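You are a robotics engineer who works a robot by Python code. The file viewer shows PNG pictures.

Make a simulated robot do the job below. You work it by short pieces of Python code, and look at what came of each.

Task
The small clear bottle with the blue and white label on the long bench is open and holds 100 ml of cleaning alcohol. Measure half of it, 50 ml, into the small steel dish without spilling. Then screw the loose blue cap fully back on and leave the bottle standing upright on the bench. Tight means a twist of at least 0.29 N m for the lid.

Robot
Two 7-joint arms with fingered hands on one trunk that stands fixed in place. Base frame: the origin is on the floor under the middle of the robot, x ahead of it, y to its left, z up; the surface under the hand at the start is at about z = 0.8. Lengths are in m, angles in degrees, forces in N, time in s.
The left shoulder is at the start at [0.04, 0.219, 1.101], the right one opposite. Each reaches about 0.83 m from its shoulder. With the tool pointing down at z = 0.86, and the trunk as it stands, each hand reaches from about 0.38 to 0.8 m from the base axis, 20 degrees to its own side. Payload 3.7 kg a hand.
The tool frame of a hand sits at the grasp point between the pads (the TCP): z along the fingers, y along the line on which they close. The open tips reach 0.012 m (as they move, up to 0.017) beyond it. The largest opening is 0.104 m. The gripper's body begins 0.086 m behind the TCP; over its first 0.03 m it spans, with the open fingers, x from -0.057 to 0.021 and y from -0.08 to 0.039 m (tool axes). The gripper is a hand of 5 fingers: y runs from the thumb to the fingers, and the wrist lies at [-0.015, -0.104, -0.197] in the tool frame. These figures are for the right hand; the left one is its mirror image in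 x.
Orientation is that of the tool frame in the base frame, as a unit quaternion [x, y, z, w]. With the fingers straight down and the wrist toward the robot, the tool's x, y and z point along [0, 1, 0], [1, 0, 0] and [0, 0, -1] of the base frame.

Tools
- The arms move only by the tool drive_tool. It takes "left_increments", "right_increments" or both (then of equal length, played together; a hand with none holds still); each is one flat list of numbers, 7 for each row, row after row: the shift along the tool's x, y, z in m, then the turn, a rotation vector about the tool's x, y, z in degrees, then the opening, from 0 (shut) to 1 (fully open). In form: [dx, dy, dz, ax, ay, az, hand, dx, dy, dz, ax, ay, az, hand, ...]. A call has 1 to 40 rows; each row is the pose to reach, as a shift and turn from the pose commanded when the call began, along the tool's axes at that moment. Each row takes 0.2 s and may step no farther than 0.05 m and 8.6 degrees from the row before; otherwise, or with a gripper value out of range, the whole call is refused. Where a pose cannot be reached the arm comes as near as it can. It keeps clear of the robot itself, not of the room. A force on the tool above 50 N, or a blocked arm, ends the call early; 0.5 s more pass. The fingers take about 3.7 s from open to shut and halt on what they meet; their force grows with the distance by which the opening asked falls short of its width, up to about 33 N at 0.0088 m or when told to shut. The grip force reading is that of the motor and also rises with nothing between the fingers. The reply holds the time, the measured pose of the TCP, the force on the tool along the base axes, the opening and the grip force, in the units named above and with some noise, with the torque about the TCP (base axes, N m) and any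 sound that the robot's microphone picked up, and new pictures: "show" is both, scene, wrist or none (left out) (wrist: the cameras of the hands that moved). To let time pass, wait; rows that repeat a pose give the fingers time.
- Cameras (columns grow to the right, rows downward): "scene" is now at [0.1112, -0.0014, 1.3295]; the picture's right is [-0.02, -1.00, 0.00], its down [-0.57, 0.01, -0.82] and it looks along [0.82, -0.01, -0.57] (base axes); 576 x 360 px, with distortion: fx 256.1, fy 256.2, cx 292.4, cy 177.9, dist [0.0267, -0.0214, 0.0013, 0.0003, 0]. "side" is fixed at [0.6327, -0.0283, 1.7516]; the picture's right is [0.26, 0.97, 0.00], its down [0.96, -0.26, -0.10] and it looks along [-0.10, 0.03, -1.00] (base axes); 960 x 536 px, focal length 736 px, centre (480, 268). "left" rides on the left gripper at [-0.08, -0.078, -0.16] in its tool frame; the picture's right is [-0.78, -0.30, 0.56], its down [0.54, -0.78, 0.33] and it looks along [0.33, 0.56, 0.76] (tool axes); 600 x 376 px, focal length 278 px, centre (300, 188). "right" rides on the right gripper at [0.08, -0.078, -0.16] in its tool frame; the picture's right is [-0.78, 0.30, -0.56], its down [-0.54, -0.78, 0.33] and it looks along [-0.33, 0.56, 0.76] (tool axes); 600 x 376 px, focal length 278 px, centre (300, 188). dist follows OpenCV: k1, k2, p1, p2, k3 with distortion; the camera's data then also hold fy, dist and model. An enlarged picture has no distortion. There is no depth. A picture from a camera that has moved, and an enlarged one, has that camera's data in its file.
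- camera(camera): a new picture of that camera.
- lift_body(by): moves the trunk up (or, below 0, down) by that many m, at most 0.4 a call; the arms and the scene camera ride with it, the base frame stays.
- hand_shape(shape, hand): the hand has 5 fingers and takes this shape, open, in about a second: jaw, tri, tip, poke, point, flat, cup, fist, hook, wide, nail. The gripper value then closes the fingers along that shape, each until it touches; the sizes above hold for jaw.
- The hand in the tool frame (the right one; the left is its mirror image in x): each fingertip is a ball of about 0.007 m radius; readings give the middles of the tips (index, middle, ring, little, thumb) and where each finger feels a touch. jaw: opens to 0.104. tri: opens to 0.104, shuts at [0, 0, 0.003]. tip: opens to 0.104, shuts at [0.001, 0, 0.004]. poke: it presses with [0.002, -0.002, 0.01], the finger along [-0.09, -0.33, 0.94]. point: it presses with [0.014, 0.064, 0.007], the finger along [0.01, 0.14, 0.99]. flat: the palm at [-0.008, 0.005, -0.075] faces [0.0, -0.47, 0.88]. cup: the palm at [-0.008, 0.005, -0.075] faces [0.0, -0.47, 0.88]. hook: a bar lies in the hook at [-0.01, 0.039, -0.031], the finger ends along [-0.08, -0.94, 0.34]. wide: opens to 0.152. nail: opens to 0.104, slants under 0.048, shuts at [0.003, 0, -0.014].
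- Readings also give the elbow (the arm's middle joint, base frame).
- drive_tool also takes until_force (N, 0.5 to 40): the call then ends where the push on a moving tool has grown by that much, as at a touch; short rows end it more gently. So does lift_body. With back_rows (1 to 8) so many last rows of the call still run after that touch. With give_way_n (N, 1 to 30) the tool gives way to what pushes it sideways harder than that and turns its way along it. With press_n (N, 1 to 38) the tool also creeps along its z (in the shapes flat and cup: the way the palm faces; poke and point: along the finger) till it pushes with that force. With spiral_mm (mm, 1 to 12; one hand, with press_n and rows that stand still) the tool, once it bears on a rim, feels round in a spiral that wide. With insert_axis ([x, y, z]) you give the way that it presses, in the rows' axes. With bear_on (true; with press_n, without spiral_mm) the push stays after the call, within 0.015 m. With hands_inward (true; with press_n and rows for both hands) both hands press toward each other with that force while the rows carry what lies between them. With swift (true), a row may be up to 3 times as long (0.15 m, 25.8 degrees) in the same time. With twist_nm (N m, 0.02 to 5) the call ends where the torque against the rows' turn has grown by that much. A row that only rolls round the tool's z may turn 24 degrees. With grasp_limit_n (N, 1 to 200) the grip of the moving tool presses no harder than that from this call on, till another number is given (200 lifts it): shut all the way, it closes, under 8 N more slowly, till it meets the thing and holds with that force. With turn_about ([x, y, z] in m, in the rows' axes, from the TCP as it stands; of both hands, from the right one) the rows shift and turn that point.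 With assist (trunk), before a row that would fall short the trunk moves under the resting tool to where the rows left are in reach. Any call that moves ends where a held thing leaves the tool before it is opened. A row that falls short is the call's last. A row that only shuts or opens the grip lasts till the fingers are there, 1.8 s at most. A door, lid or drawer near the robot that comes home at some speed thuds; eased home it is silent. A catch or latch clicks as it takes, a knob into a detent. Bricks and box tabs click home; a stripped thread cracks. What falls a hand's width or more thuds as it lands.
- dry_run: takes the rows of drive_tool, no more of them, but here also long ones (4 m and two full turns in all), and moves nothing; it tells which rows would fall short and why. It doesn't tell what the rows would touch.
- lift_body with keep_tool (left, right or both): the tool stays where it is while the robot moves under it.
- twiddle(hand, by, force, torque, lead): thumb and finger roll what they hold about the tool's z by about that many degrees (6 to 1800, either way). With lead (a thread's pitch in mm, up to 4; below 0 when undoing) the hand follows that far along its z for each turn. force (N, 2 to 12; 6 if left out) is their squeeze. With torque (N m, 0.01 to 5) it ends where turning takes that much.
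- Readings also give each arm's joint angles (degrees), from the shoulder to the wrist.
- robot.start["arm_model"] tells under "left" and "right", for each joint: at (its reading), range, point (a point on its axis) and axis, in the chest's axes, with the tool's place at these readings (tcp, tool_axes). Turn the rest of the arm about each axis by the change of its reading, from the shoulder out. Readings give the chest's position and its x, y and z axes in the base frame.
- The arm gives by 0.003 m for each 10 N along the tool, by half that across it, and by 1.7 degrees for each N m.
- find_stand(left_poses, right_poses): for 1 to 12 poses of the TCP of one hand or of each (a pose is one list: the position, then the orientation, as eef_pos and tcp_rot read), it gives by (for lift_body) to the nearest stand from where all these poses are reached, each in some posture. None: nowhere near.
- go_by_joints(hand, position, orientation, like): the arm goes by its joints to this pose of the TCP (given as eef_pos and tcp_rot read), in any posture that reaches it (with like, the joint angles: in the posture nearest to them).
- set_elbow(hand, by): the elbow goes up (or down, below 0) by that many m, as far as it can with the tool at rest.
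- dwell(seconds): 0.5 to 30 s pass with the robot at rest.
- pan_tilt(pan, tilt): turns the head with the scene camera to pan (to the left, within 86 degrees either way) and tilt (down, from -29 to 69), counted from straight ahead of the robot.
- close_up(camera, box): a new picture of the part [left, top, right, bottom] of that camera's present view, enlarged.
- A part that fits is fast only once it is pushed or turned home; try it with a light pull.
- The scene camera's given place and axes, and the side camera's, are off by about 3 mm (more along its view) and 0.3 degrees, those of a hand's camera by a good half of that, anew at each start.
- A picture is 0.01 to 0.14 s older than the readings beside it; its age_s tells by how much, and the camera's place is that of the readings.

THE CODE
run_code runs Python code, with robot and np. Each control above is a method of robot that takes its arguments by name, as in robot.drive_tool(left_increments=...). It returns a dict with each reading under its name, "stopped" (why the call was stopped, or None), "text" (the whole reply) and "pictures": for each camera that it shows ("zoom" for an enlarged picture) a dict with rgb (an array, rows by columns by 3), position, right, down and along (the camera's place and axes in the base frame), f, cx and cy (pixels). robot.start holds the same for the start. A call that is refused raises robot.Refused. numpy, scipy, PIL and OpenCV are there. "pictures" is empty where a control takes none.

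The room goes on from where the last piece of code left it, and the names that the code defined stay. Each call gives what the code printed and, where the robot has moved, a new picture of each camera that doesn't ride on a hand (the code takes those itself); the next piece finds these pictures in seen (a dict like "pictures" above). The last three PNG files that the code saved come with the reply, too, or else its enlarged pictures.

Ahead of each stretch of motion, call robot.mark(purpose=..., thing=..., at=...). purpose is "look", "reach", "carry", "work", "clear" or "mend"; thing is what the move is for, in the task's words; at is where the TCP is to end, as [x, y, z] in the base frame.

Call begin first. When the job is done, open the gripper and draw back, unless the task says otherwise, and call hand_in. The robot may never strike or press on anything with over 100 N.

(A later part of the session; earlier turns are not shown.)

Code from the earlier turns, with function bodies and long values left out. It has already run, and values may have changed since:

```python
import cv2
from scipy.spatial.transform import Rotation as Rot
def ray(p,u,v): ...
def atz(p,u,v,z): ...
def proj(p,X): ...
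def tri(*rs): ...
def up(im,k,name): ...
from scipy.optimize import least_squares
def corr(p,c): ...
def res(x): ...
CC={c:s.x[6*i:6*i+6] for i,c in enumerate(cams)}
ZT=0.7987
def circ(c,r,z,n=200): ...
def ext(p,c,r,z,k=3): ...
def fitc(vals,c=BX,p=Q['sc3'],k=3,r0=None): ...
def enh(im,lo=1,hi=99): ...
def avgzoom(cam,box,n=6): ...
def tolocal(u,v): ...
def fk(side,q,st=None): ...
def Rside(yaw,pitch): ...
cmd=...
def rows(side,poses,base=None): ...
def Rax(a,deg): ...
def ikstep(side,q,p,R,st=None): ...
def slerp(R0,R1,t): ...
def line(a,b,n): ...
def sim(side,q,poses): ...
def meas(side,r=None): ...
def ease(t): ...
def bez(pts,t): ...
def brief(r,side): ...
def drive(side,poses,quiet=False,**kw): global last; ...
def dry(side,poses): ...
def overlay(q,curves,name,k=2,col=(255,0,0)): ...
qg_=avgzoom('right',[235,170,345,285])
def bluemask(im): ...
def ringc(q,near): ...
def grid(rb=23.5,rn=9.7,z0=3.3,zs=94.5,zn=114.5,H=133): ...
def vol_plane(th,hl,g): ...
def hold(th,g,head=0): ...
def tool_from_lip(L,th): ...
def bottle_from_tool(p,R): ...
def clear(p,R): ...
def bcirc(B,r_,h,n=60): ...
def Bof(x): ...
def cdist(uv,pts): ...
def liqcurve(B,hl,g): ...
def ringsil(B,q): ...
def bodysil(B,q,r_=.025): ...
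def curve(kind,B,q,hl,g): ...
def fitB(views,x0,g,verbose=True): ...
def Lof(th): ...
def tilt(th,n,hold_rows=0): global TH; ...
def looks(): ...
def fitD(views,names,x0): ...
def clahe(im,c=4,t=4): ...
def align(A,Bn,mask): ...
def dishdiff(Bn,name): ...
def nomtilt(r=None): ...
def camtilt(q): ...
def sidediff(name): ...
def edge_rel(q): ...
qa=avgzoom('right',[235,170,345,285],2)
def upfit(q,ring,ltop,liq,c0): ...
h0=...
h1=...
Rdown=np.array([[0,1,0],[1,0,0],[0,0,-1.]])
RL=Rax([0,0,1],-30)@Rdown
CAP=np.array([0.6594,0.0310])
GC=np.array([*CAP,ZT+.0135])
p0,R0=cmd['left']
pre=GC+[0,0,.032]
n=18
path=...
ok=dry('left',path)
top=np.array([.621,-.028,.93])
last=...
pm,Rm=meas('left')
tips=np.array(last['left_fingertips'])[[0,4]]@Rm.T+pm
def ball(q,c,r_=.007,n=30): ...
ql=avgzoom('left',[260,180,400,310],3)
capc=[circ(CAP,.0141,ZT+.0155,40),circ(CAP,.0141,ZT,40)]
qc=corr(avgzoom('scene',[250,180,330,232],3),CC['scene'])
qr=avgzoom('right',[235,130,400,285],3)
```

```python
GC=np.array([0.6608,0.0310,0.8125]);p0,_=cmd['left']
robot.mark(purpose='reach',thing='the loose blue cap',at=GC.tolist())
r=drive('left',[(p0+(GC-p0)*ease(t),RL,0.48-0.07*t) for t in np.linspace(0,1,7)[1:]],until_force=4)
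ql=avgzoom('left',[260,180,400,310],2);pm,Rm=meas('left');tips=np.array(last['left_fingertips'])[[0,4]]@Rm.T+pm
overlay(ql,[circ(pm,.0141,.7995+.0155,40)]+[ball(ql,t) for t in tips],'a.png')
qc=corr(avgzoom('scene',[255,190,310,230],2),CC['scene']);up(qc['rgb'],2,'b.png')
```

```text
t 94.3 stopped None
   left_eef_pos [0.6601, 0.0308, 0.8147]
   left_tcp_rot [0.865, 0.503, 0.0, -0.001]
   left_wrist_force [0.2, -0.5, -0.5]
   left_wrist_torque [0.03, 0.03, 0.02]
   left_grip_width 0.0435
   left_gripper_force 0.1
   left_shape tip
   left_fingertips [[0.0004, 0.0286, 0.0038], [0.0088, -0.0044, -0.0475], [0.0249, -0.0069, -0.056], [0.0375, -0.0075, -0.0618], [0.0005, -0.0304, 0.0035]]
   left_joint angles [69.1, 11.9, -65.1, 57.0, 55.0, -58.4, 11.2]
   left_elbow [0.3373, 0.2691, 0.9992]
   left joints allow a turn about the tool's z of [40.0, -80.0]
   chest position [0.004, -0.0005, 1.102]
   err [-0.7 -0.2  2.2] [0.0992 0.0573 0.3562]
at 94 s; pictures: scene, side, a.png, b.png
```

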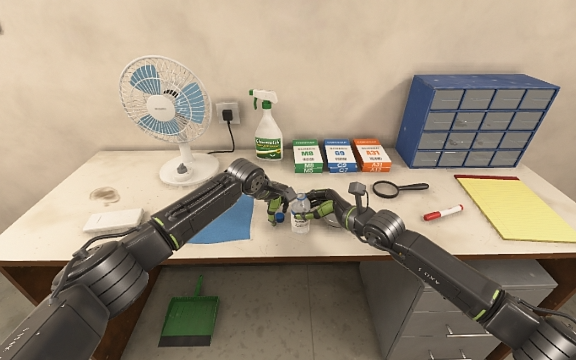

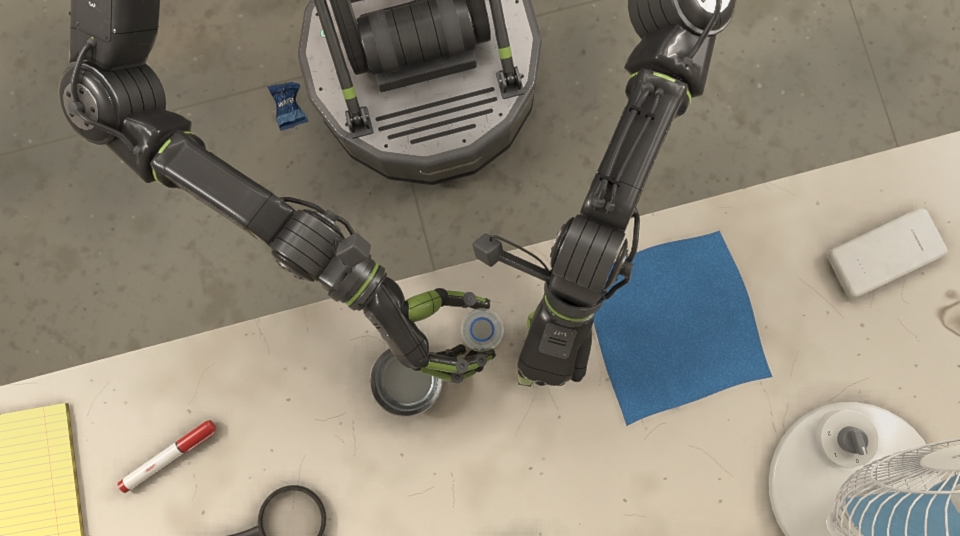

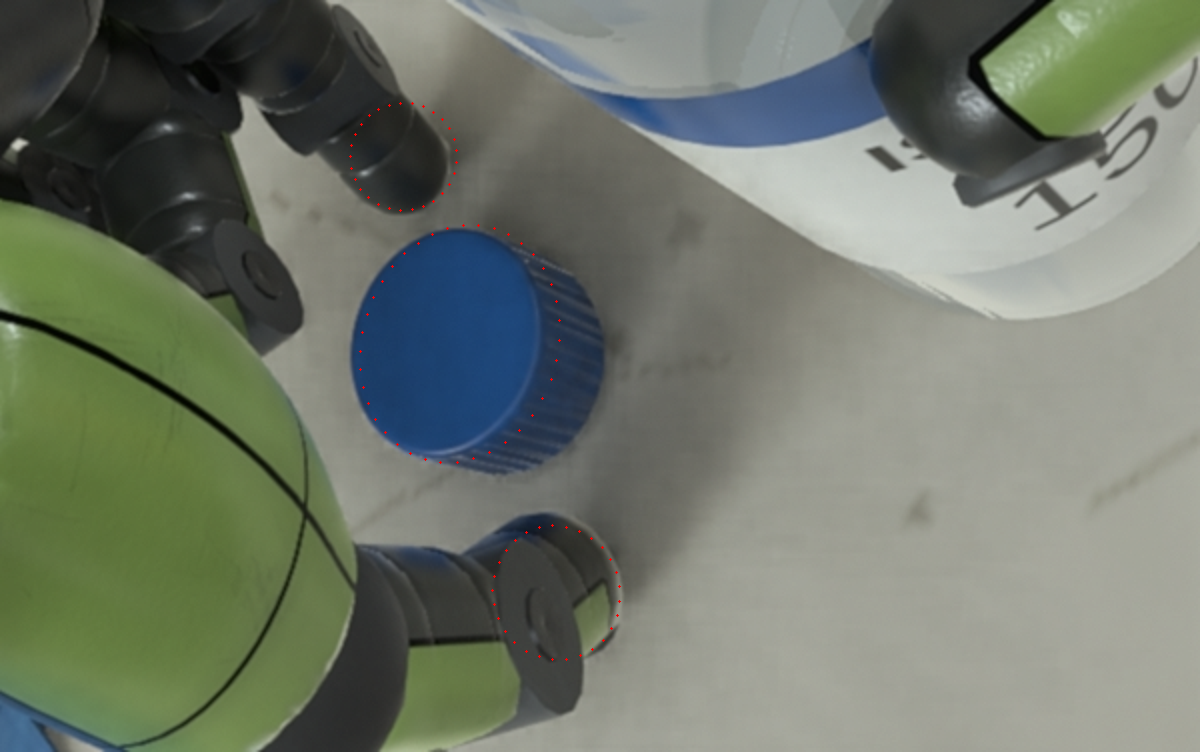

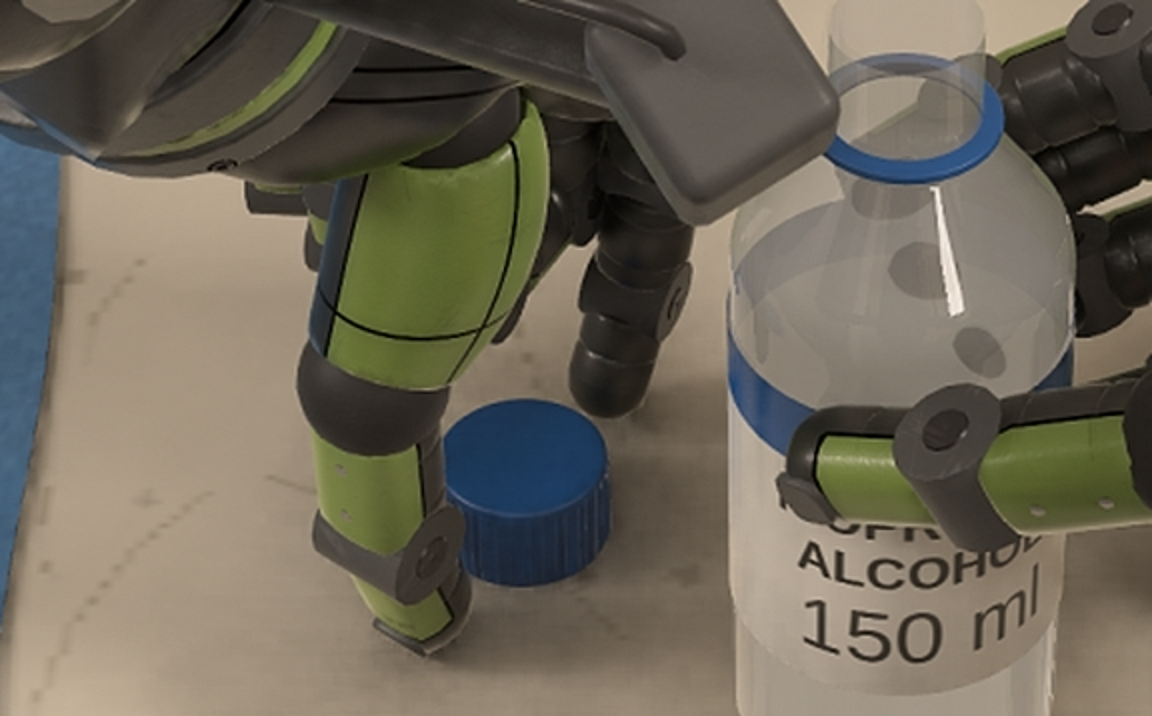

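```python
GC2=GC+np.array([.0005,.0004,-.0014])
r=drive('left',[(GC2,RL,0.36),(GC2,RL,0.0)],grasp_limit_n=10)
ql=avgzoom('left',[260,180,400,310],2);pm,Rm=meas('left');tips=np.array(last['left_fingertips'])[[0,4]]@Rm.T+pm
ql_grasp=ql;pm_grasp,Rm_grasp=pm,Rm
overlay(ql,[circ(pm,.0141,.7995+.0155,40),circ(pm,.0141,.7995,40)],'a.png')
qc=corr(avgzoom('scene',[255,190,310,230],2),CC['scene']);up(qc['rgb'],2,'b.png')
qs=avgzoom('side',[440,300,540,360],2);e=ringc(qs,(420,260));print(e,atz(corr(qs,CC['side']),*e[0],.915));up(qs['rgb'],1,'c.png')
print(last['right_eef_pos'],last['right_tcp_rot'],last['right_wrist_force'],last.get('right_mean force'))
```

```text
t 96.1 stopped None
   left_eef_pos [0.661, 0.0318, 0.8123]
   left_tcp_rot [0.867, 0.499, 0.0, -0.001]
   left_wrist_force [0.8, 0.0, 0.6]
   left_wrist_torque [-0.03, -0.02, 0.04]
   left_grip_width 0.0228
   left_gripper_force 9.8
   left_shape tip
   left_fingertips [[0.0, 0.0159, 0.0027], [0.0078, -0.0037, -0.0534], [0.0249, -0.0068, -0.0616], [0.0358, -0.0079, -0.067], [-0.0007, -0.0199, 0.0032]]
   left_touch [[0.0003, 0.0118, 0.0042], None, None, None, [-0.0001, -0.015, 0.0038]]
   left_joint angles [69.0, 12.0, -65.0, 56.6, 55.4, -58.1, 10.2]
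   left_elbow [0.3373, 0.2691, 0.9992]
   left joints allow a turn about the tool's z of [40.0, -80.0]
   chest position [0.004, -0.0005, 1.102]
   err [-0.3  0.4  1.2] [ 0.0992  0.0573 -0.155 ]
((408.4537353515625, 263.8960876464844), (217.71038818359375, 219.21690368652344), 3.4033687114715576) [ 0.6213 -0.0278  0.915 ]
[0.6226, -0.0273, 0.8773] [0.646, 0.527, 0.431, -0.345] [-0.5, 0.6, 1.4] None
at 96 s; pictures: scene, side, a.png, b.png, c.png
```

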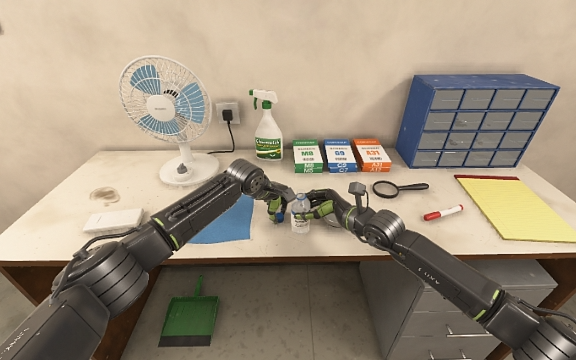

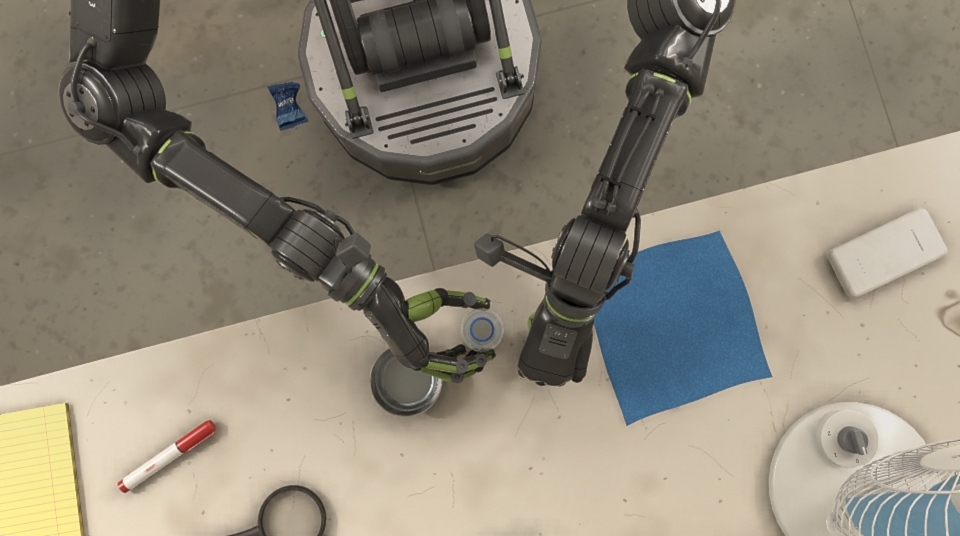

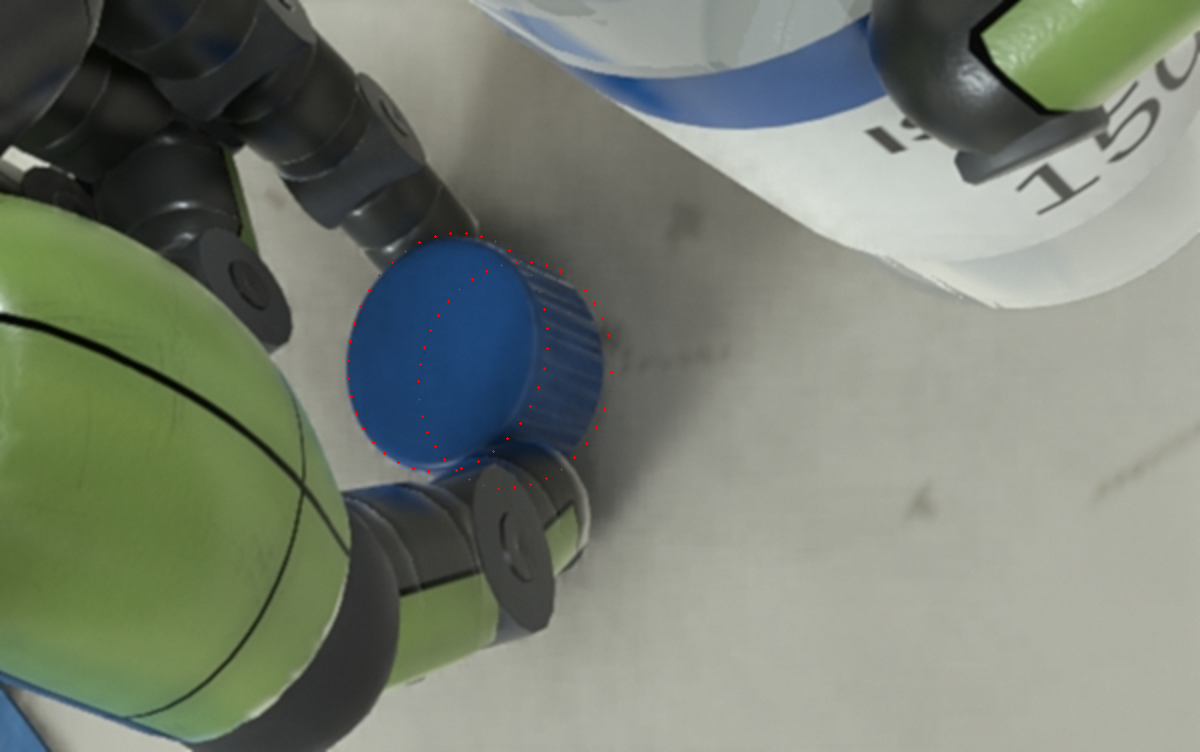

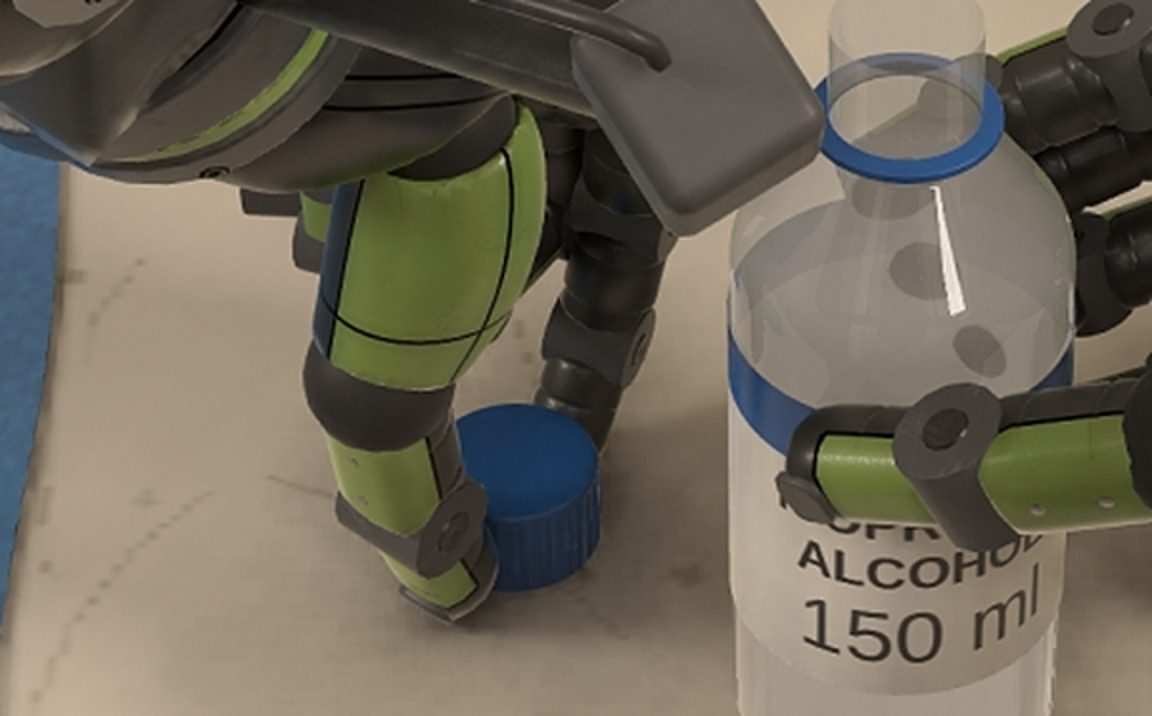

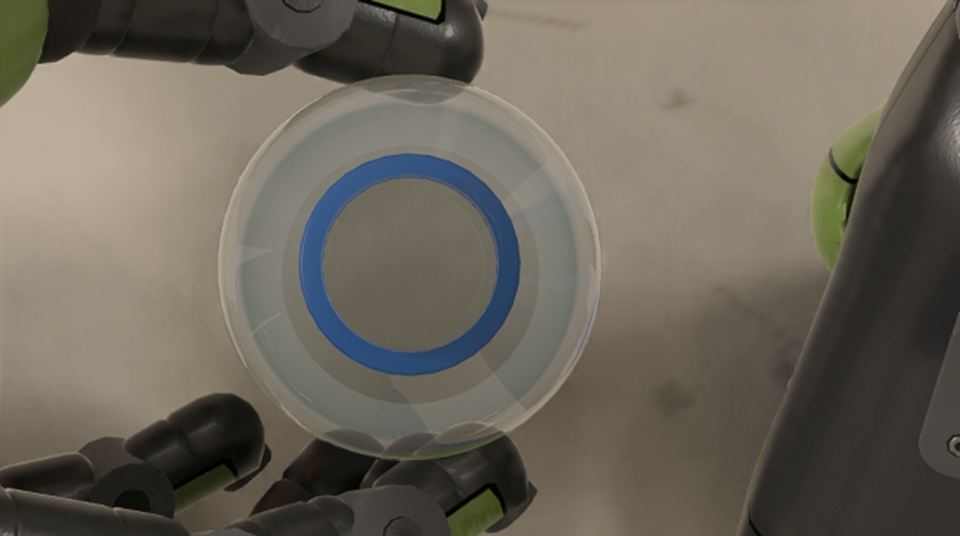

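```python
p0,_=cmd['left'];H=np.array([0.6240,-0.0283,0.9530]);n=16
path=[(bez([p0,p0+[.002,.004,.11],p0+[.004,.006,.19],H+[0,0,.03],H],ease(t)),RL) for t in np.linspace(0,1,n+1)[1:]]
print([(round(float(np.linalg.norm(p[0][:2]-H[:2])),3),round(float(p[0][2]),3)) for p in path])
if dry('left',path):
    robot.mark(purpose='carry',thing='the loose blue cap',at=[H[0],H[1],0.935])
    r=drive('left',path)
    ql=avgzoom('left',[270,195,370,285],3);up(ql['rgb'],2,'a.png')
    qc=corr(avgzoom('scene',[280,178,320,208],3),CC['scene']);up(qc['rgb'],2,'b.png')
    qr=avgzoom('right',[195,140,305,245],3);up(qr['rgb'],2,'c.png')
```

```text
[(0.071, 0.816), (0.071, 0.83), (0.072, 0.85), (0.072, 0.875), (0.071, 0.901), (0.067, 0.925), (0.061, 0.946), (0.052, 0.962), (0.041, 0.971), (0.029, 0.974), (0.018, 0.973), (0.009, 0.969), (0.003, 0.963), (0.001, 0.958), (0.0, 0.954), (0.0, 0.953)]
max step 0.02603227036958566 0.0
every row is in reach
left fingertips at the last pose, as now bent (base frame): [[0.635, -0.037, 0.95], [0.622, -0.02, 1.007], [0.628, -0.003, 1.015], [0.633, 0.007, 1.021], [0.604, -0.019, 0.951]]
t 99.5 stopped None
   left_eef_pos [0.6217, -0.0295, 0.9555]
   left_tcp_rot [0.867, 0.499, 0.0, -0.001]
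   left_wrist_force [0.3, -0.1, 0.4]
   left_wrist_torque [-0.04, -0.02, -0.01]
   left_grip_width 0.0228
   left_gripper_force 10.2
   left_shape tip
   left_fingertips [[0.0, 0.0159, 0.0027], [0.0084, -0.002, -0.0575], [0.0254, -0.0053, -0.0643], [0.0368, -0.0063, -0.0702], [-0.0007, -0.0199, 0.0032]]
   left_touch [[-0.0006, 0.0119, 0.0039], None, None, None, [-0.0009, -0.0142, 0.0031]]
   left_joint angles [82.2, 8.9, -64.8, 67.1, 58.3, -74.4, 22.9]
   left_elbow [0.3562, 0.2482, 1.0674]
   left joints allow a turn about the tool's z of [50.0, -80.0]
   chest position [0.0039, -0.0007, 1.1018]
   err [-2.3 -1.2  2.5] [ 0.0992  0.0573 -0.155 ]
at 100 s; pictures: scene, side, a.png, b.png, c.png
```

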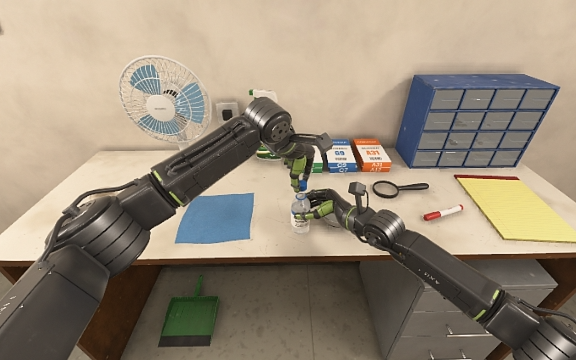

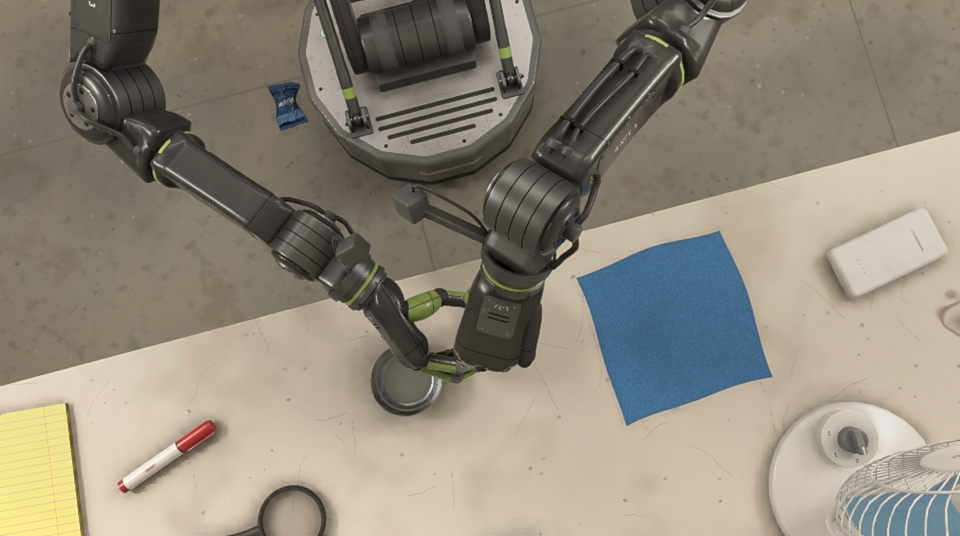

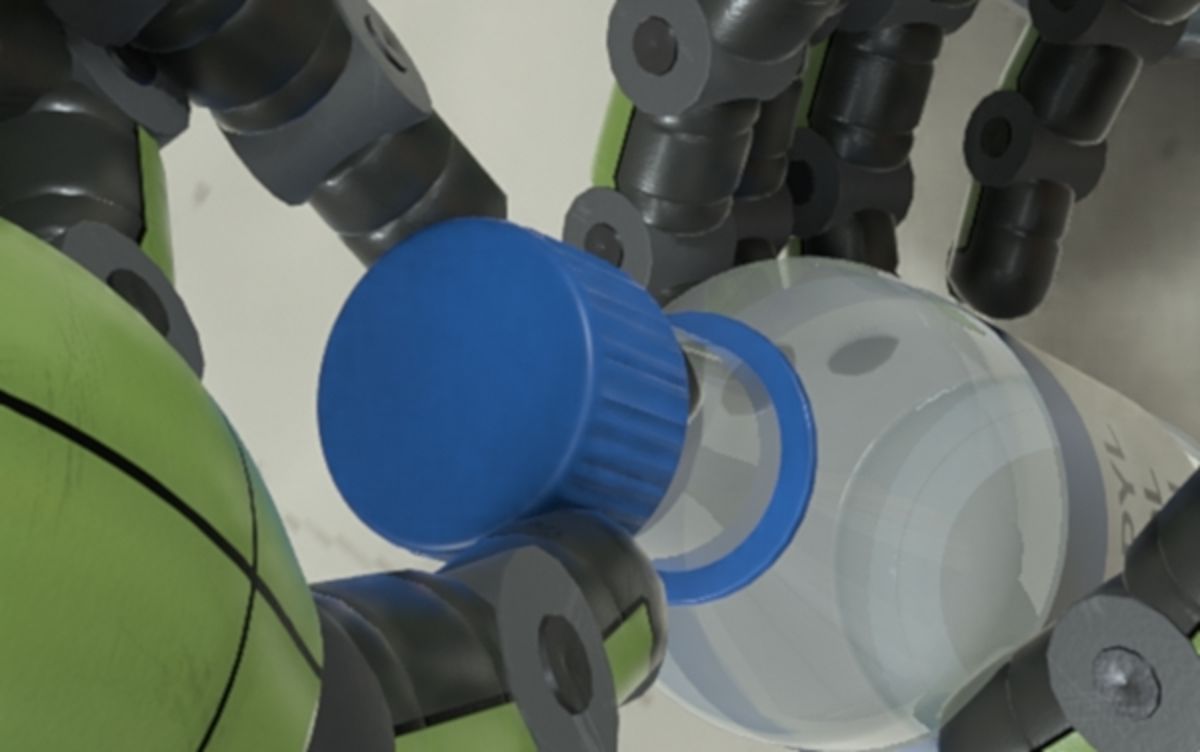

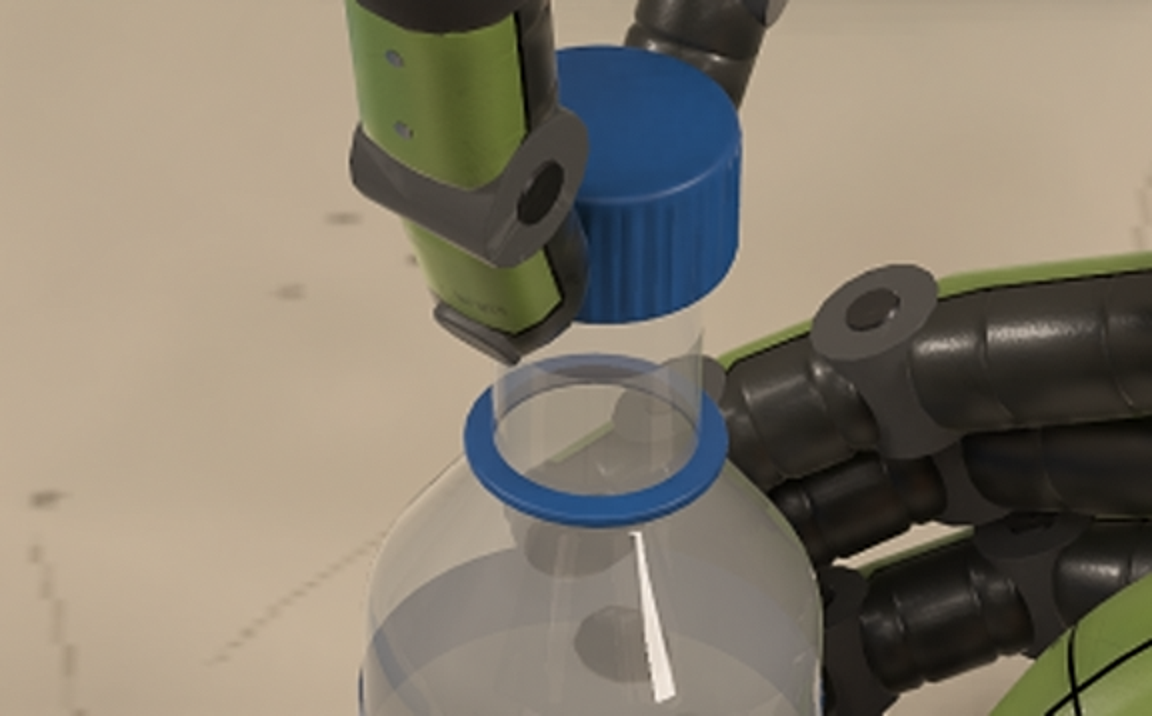

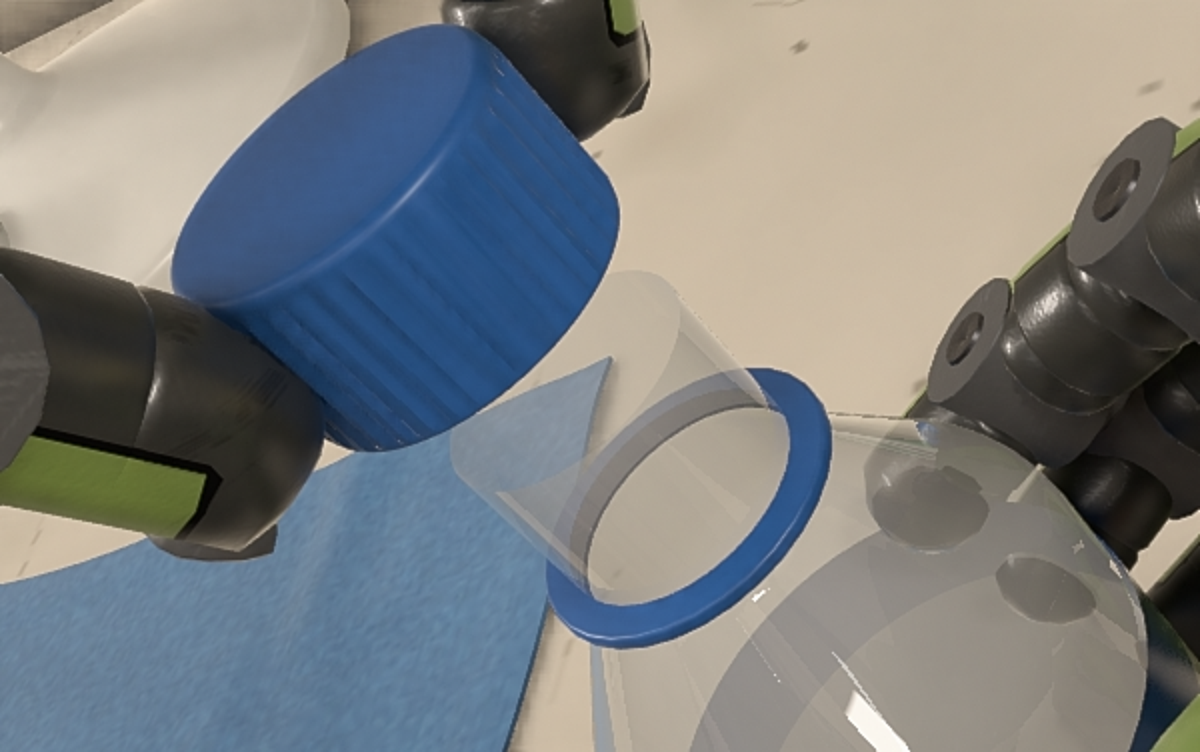

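```python
from scipy.spatial import ConvexHull
def hull(uv):
    h=uv[ConvexHull(uv).vertices];return np.concatenate([h,h[:1]])
def capsil(Cp,q,rc,hc): return hull(proj(q,np.concatenate([bcirc(Cp,r_,h,90) for r_,h in((rc,0),(rc,hc-.001),(rc-.0003,hc-.0003),(rc-.001,hc))])))
def snap(q,pts,k=2):
    im=cv2.resize(q['rgb'],None,fx=k,fy=k,interpolation=cv2.INTER_CUBIC).astype(float);b=(im[...,2]-im[...,0])
    cn,_=cv2.findContours((b>28).astype(np.uint8),cv2.RETR_LIST,cv2.CHAIN_APPROX_NONE);c=np.concatenate([x[:,0] for x in cn if len(x)>100])+.5
    out=[]
    for p in pts:
        d=np.linalg.norm(c-p,axis=1);out.append(c[d.argmin()] if d.min()<9 else np.array(p,float))
    return np.array(out)
RC=np.array([.6222,-.0275,.9158])
def fitcap(views,z0,names='abc'):
    views=[(q,snap(q,c)/2,snap(q,g)/2) for q,c,g in views]
    Bb=(RC-[0,0,.1163],np.eye(3))
    def mk(x): return (RC+x[:3],Rot.from_rotvec([x[3]*17.45,x[4]*17.45,0]).as_matrix())
    def f(x,det=False):
        out=[(x[5]-.0139)/.0003,(x[6]-.0155)/.0005]
        for i,(q,c,g) in enumerate(views):
            q=dict(q);sh=x[7+3*i:10+3*i];q['position']=q['position']+sh;out+=list(sh/.002);mm=np.linalg.norm(q['position']-RC)/q['f']*1e3
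            a=cdist(capsil(mk(x),q,x[5],x[6]),c)*mm;b=cdist(ringsil(Bb,q),g)*mm;out+=list(a/.15)+list(b/.15)
            if det:
                print(a.round(2),b.round(2));overlay(q,[bcirc(mk(x),x[5],0,40),bcirc(mk(x),x[5]-.0003,x[6]-.0003,40),bcirc(Bb,.0141,.1163,40),bcirc(Bb,.0112,.133,30)],names[i]+'.png')
        return np.array(out)
    xx=np.array([0,0,z0,0,0,.0139,.0155]+[0]*3*len(views));s=least_squares(lambda u:f(xx+(u-1)*1e-3),np.ones(len(xx)),diff_step=2e-2);x=xx+(s.x-1)*1e-3;f(x,True)
    print('cap bottom rel. ring mm',x[:3]*1e3,'tilt deg',x[3:5]*1e3,'r,h',x[5:7]*1e3,'shifts',x[7:]*1e3);return x
xc=fitcap([(ql,[(480,217),(400,243),(345,312),(318,400),(335,480),(385,535),(560,241),(620,273),(660,308),(683,365),(686,420),(672,480),(648,520)],[(700,311),(760,333),(803,385),(817,450),(802,520),(760,575),(700,602)]),
(qc,[(610,45),(680,60),(725,92),(741,140),(740,230),(715,288),(665,315),(610,323)],[(463,437),(478,485),(525,517),(595,528),(670,515),(715,480),(729,440),(480,398),(715,400)]),
(qr,[(440,24),(350,55),(260,123),(195,205),(172,270),(505,55),(590,155),(619,210),(598,285),(540,360),(470,417),(385,451),(335,440)],[(770,368),(815,392),(832,445),(805,535),(745,602),(680,637),(615,649),(565,630),(546,585)])],.027)
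```

```text
[ 0.03 -0.01  0.17  0.   -0.05 -0.09 -0.08 -0.14 -0.06 -0.11  0.05 -0.05
  0.01] [ 0.05 -0.02  0.1   0.13  0.11  0.05 -0.04]
[ 0.21  0.01  0.05  0.21 -0.02  0.16  0.04  0.14] [ 0.07  0.04  0.01  0.12  0.03  0.02 -0.2   0.29  0.17]
[ 0.09 -0.   -0.1  -0.21 -0.03 -0.23 -0.06  0.11  0.02  0.03 -0.23 -0.1
  0.25] [ 0.38  0.09  0.06 -0.02  0.05  0.03  0.1   0.02  0.11]
cap bottom rel. ring mm [-1.8353 -0.1835 28.1677] tilt deg [ 0.3462 -0.1553] r,h [14.0296 15.5823] shifts [-2.3112  0.3612  2.9392 -2.8671  0.6316  3.7893  0.9486  1.9808  0.3526]
at 100 s; pictures: a.png, b.png, c.png
```

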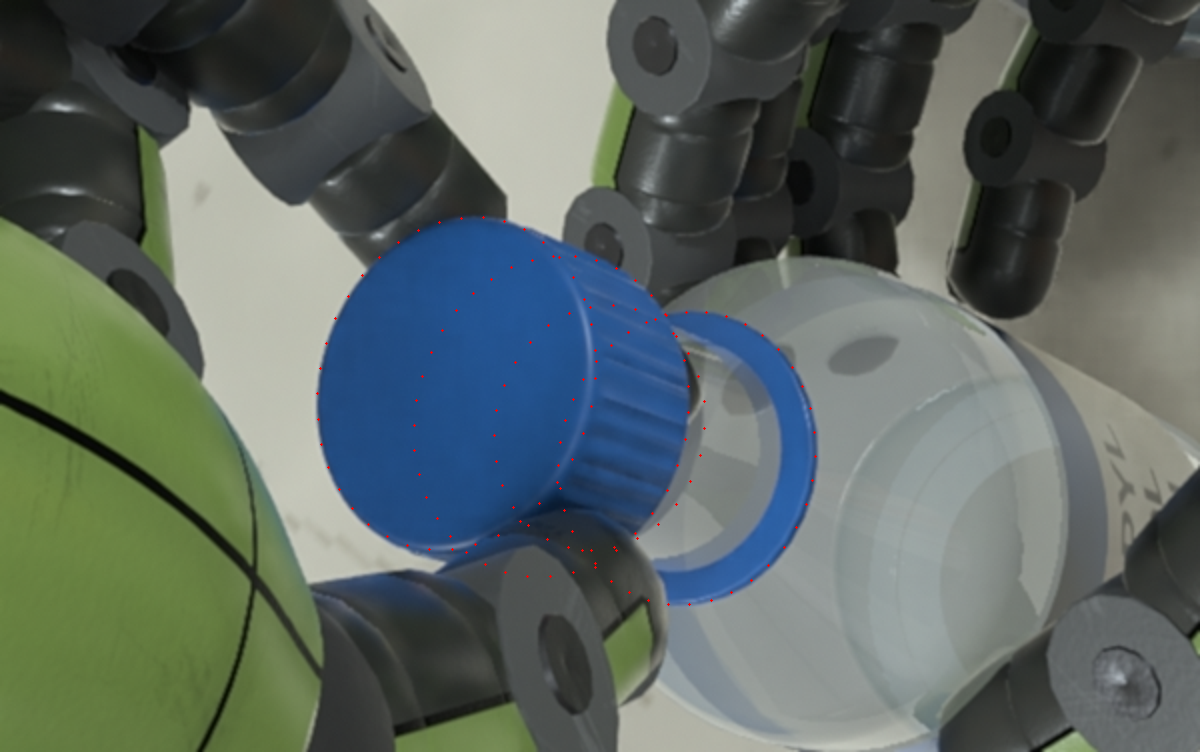

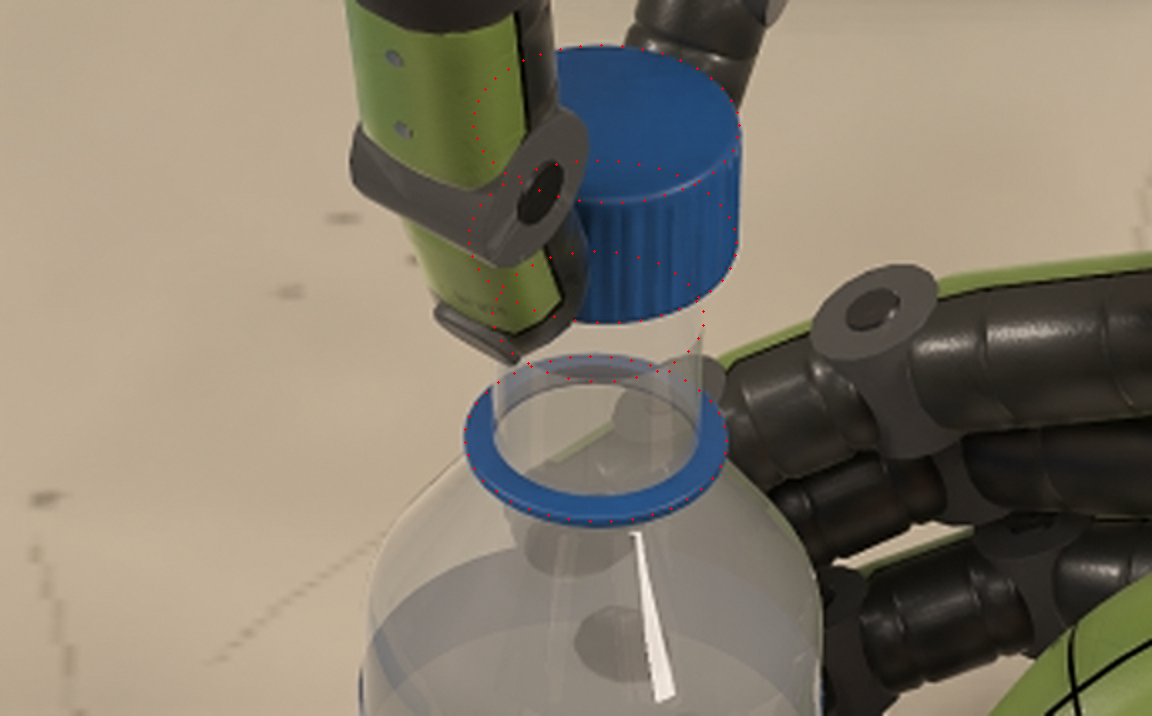

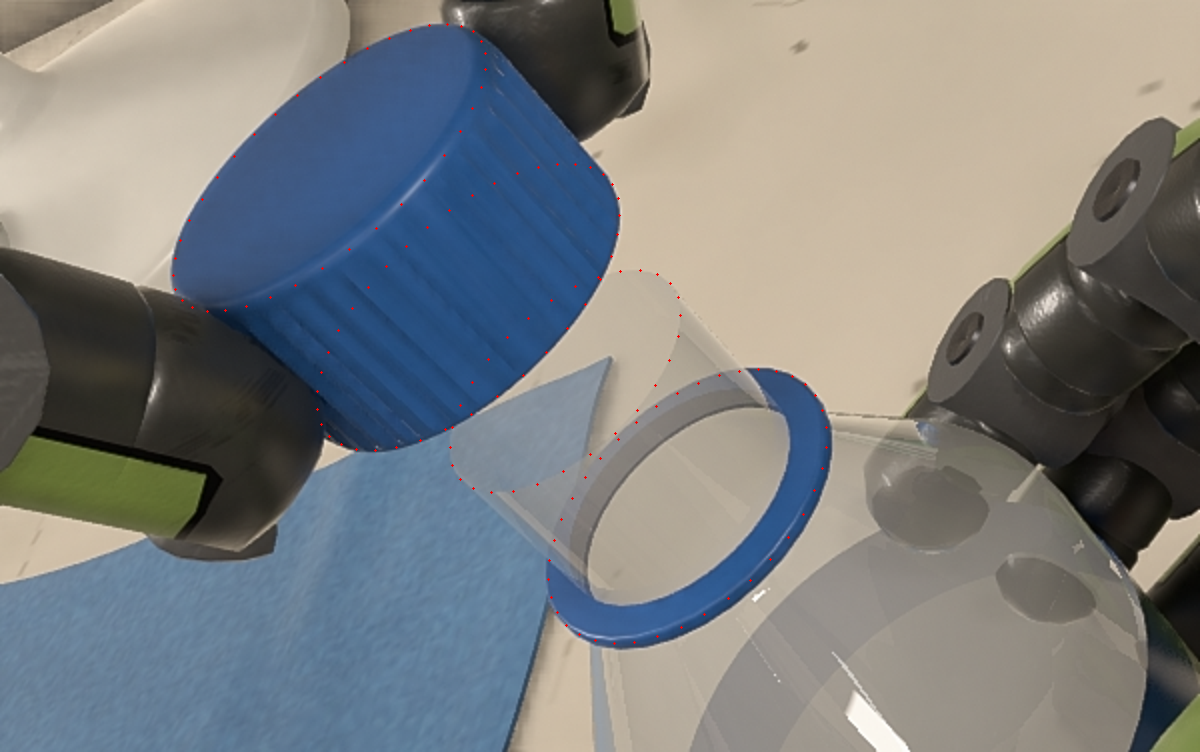

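```python
pm,Rm=meas('left');pnow=ql['position']-Rm@(Rm_grasp.T@(ql_grasp['position']-pm_grasp));print(pm,pnow)
goal=pnow-xc[:3];print('TCP with the cap bottom at the ring centre',goal)
p0,_=cmd['left'];d=np.array([-xc[0],-xc[1],0])*.8
robot.mark(purpose='carry',thing='the loose blue cap',at=(goal+[0,0,.005]).tolist())
r=drive('left',[(p0+d*min(1,t*1.5)+[0,0,-.0085*t],RL) for t in np.linspace(0,1,5)[1:]],quiet=True)
e=goal-meas('left')[0];print('to go',e*1e3)
if np.linalg.norm(e[:2])<.002:
    p0,_=cmd['left'];d=np.array([e[0],e[1],0])*.8
    r=drive('left',[(p0+d*min(1,i/2)+[0,0,-.0013*i],RL) for i in range(1,18)],until_force=3)
    print('to go',(goal-meas('left')[0])*1e3, r['right_wrist_force'])
def capviews():
    global ql,qc,qr
    ql=avgzoom('left',[270,195,370,285],2);up(ql['rgb'],2,'a.png')
    qc=corr(avgzoom('scene',[280,178,320,208],2),CC['scene']);up(qc['rgb'],2,'b.png')
    qr=avgzoom('right',[195,140,305,245],2);up(qr['rgb'],2,'c.png')
capviews()
```

```text
[ 0.6217 -0.0295  0.9555] [ 0.6213 -0.029   0.955 ]
TCP with the cap bottom at the ring centre [ 0.6231 -0.0288  0.9268]
   err [-2.9683 -0.1468  1.4   ] [ 0.0992  0.0573 -0.155 ]
to go [  0.6353  -0.5165 -19.0677]
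t 103.4 stopped stopped in row 11 (left hand): the force on the tool changed by as much as was asked; the commanded pose now lies on the row's line, as far along as the tool got
   left_eef_pos [0.6233, -0.0303, 0.9346]
   left_tcp_rot [0.867, 0.499, 0.0, -0.001]
   left_wrist_force [0.3, 1.2, 1.6]
   left_wrist_torque [0.01, 0.0, 0.01]
   left_grip_width 0.0228
   left_gripper_force 9.7
   left_shape tip
   left_fingertips [[0.0, 0.0159, 0.0027], [0.0084, -0.002, -0.0575], [0.0254, -0.0053, -0.0643], [0.0368, -0.0063, -0.0702], [-0.0007, -0.0199, 0.0032]]
   left_touch [[-0.0008, 0.0125, 0.004], None, None, None, [-0.0004, -0.0153, 0.0026]]
   left_joint angles [80.2, 8.9, -65.3, 66.8, 57.0, -72.6, 22.8]
   left_elbow [0.3543, 0.2516, 1.0539]
   left joints allow a turn about the tool's z of [50.0, -80.0]
   chest position [0.0038, -0.0007, 1.1018]
   stopped in row 11 (left hand) the force on the tool changed by as much as was asked; the commanded pose now lies on the row's line, as far along as the tool got
   err [-2.6765 -1.7337 12.2   ] [ 0.0992  0.0573 -0.155 ]
to go [-0.1647  1.4835 -7.7677] [0.7, -1.5, 0.3]
at 103 s; pictures: scene, side, a.png, b.png, c.png
```

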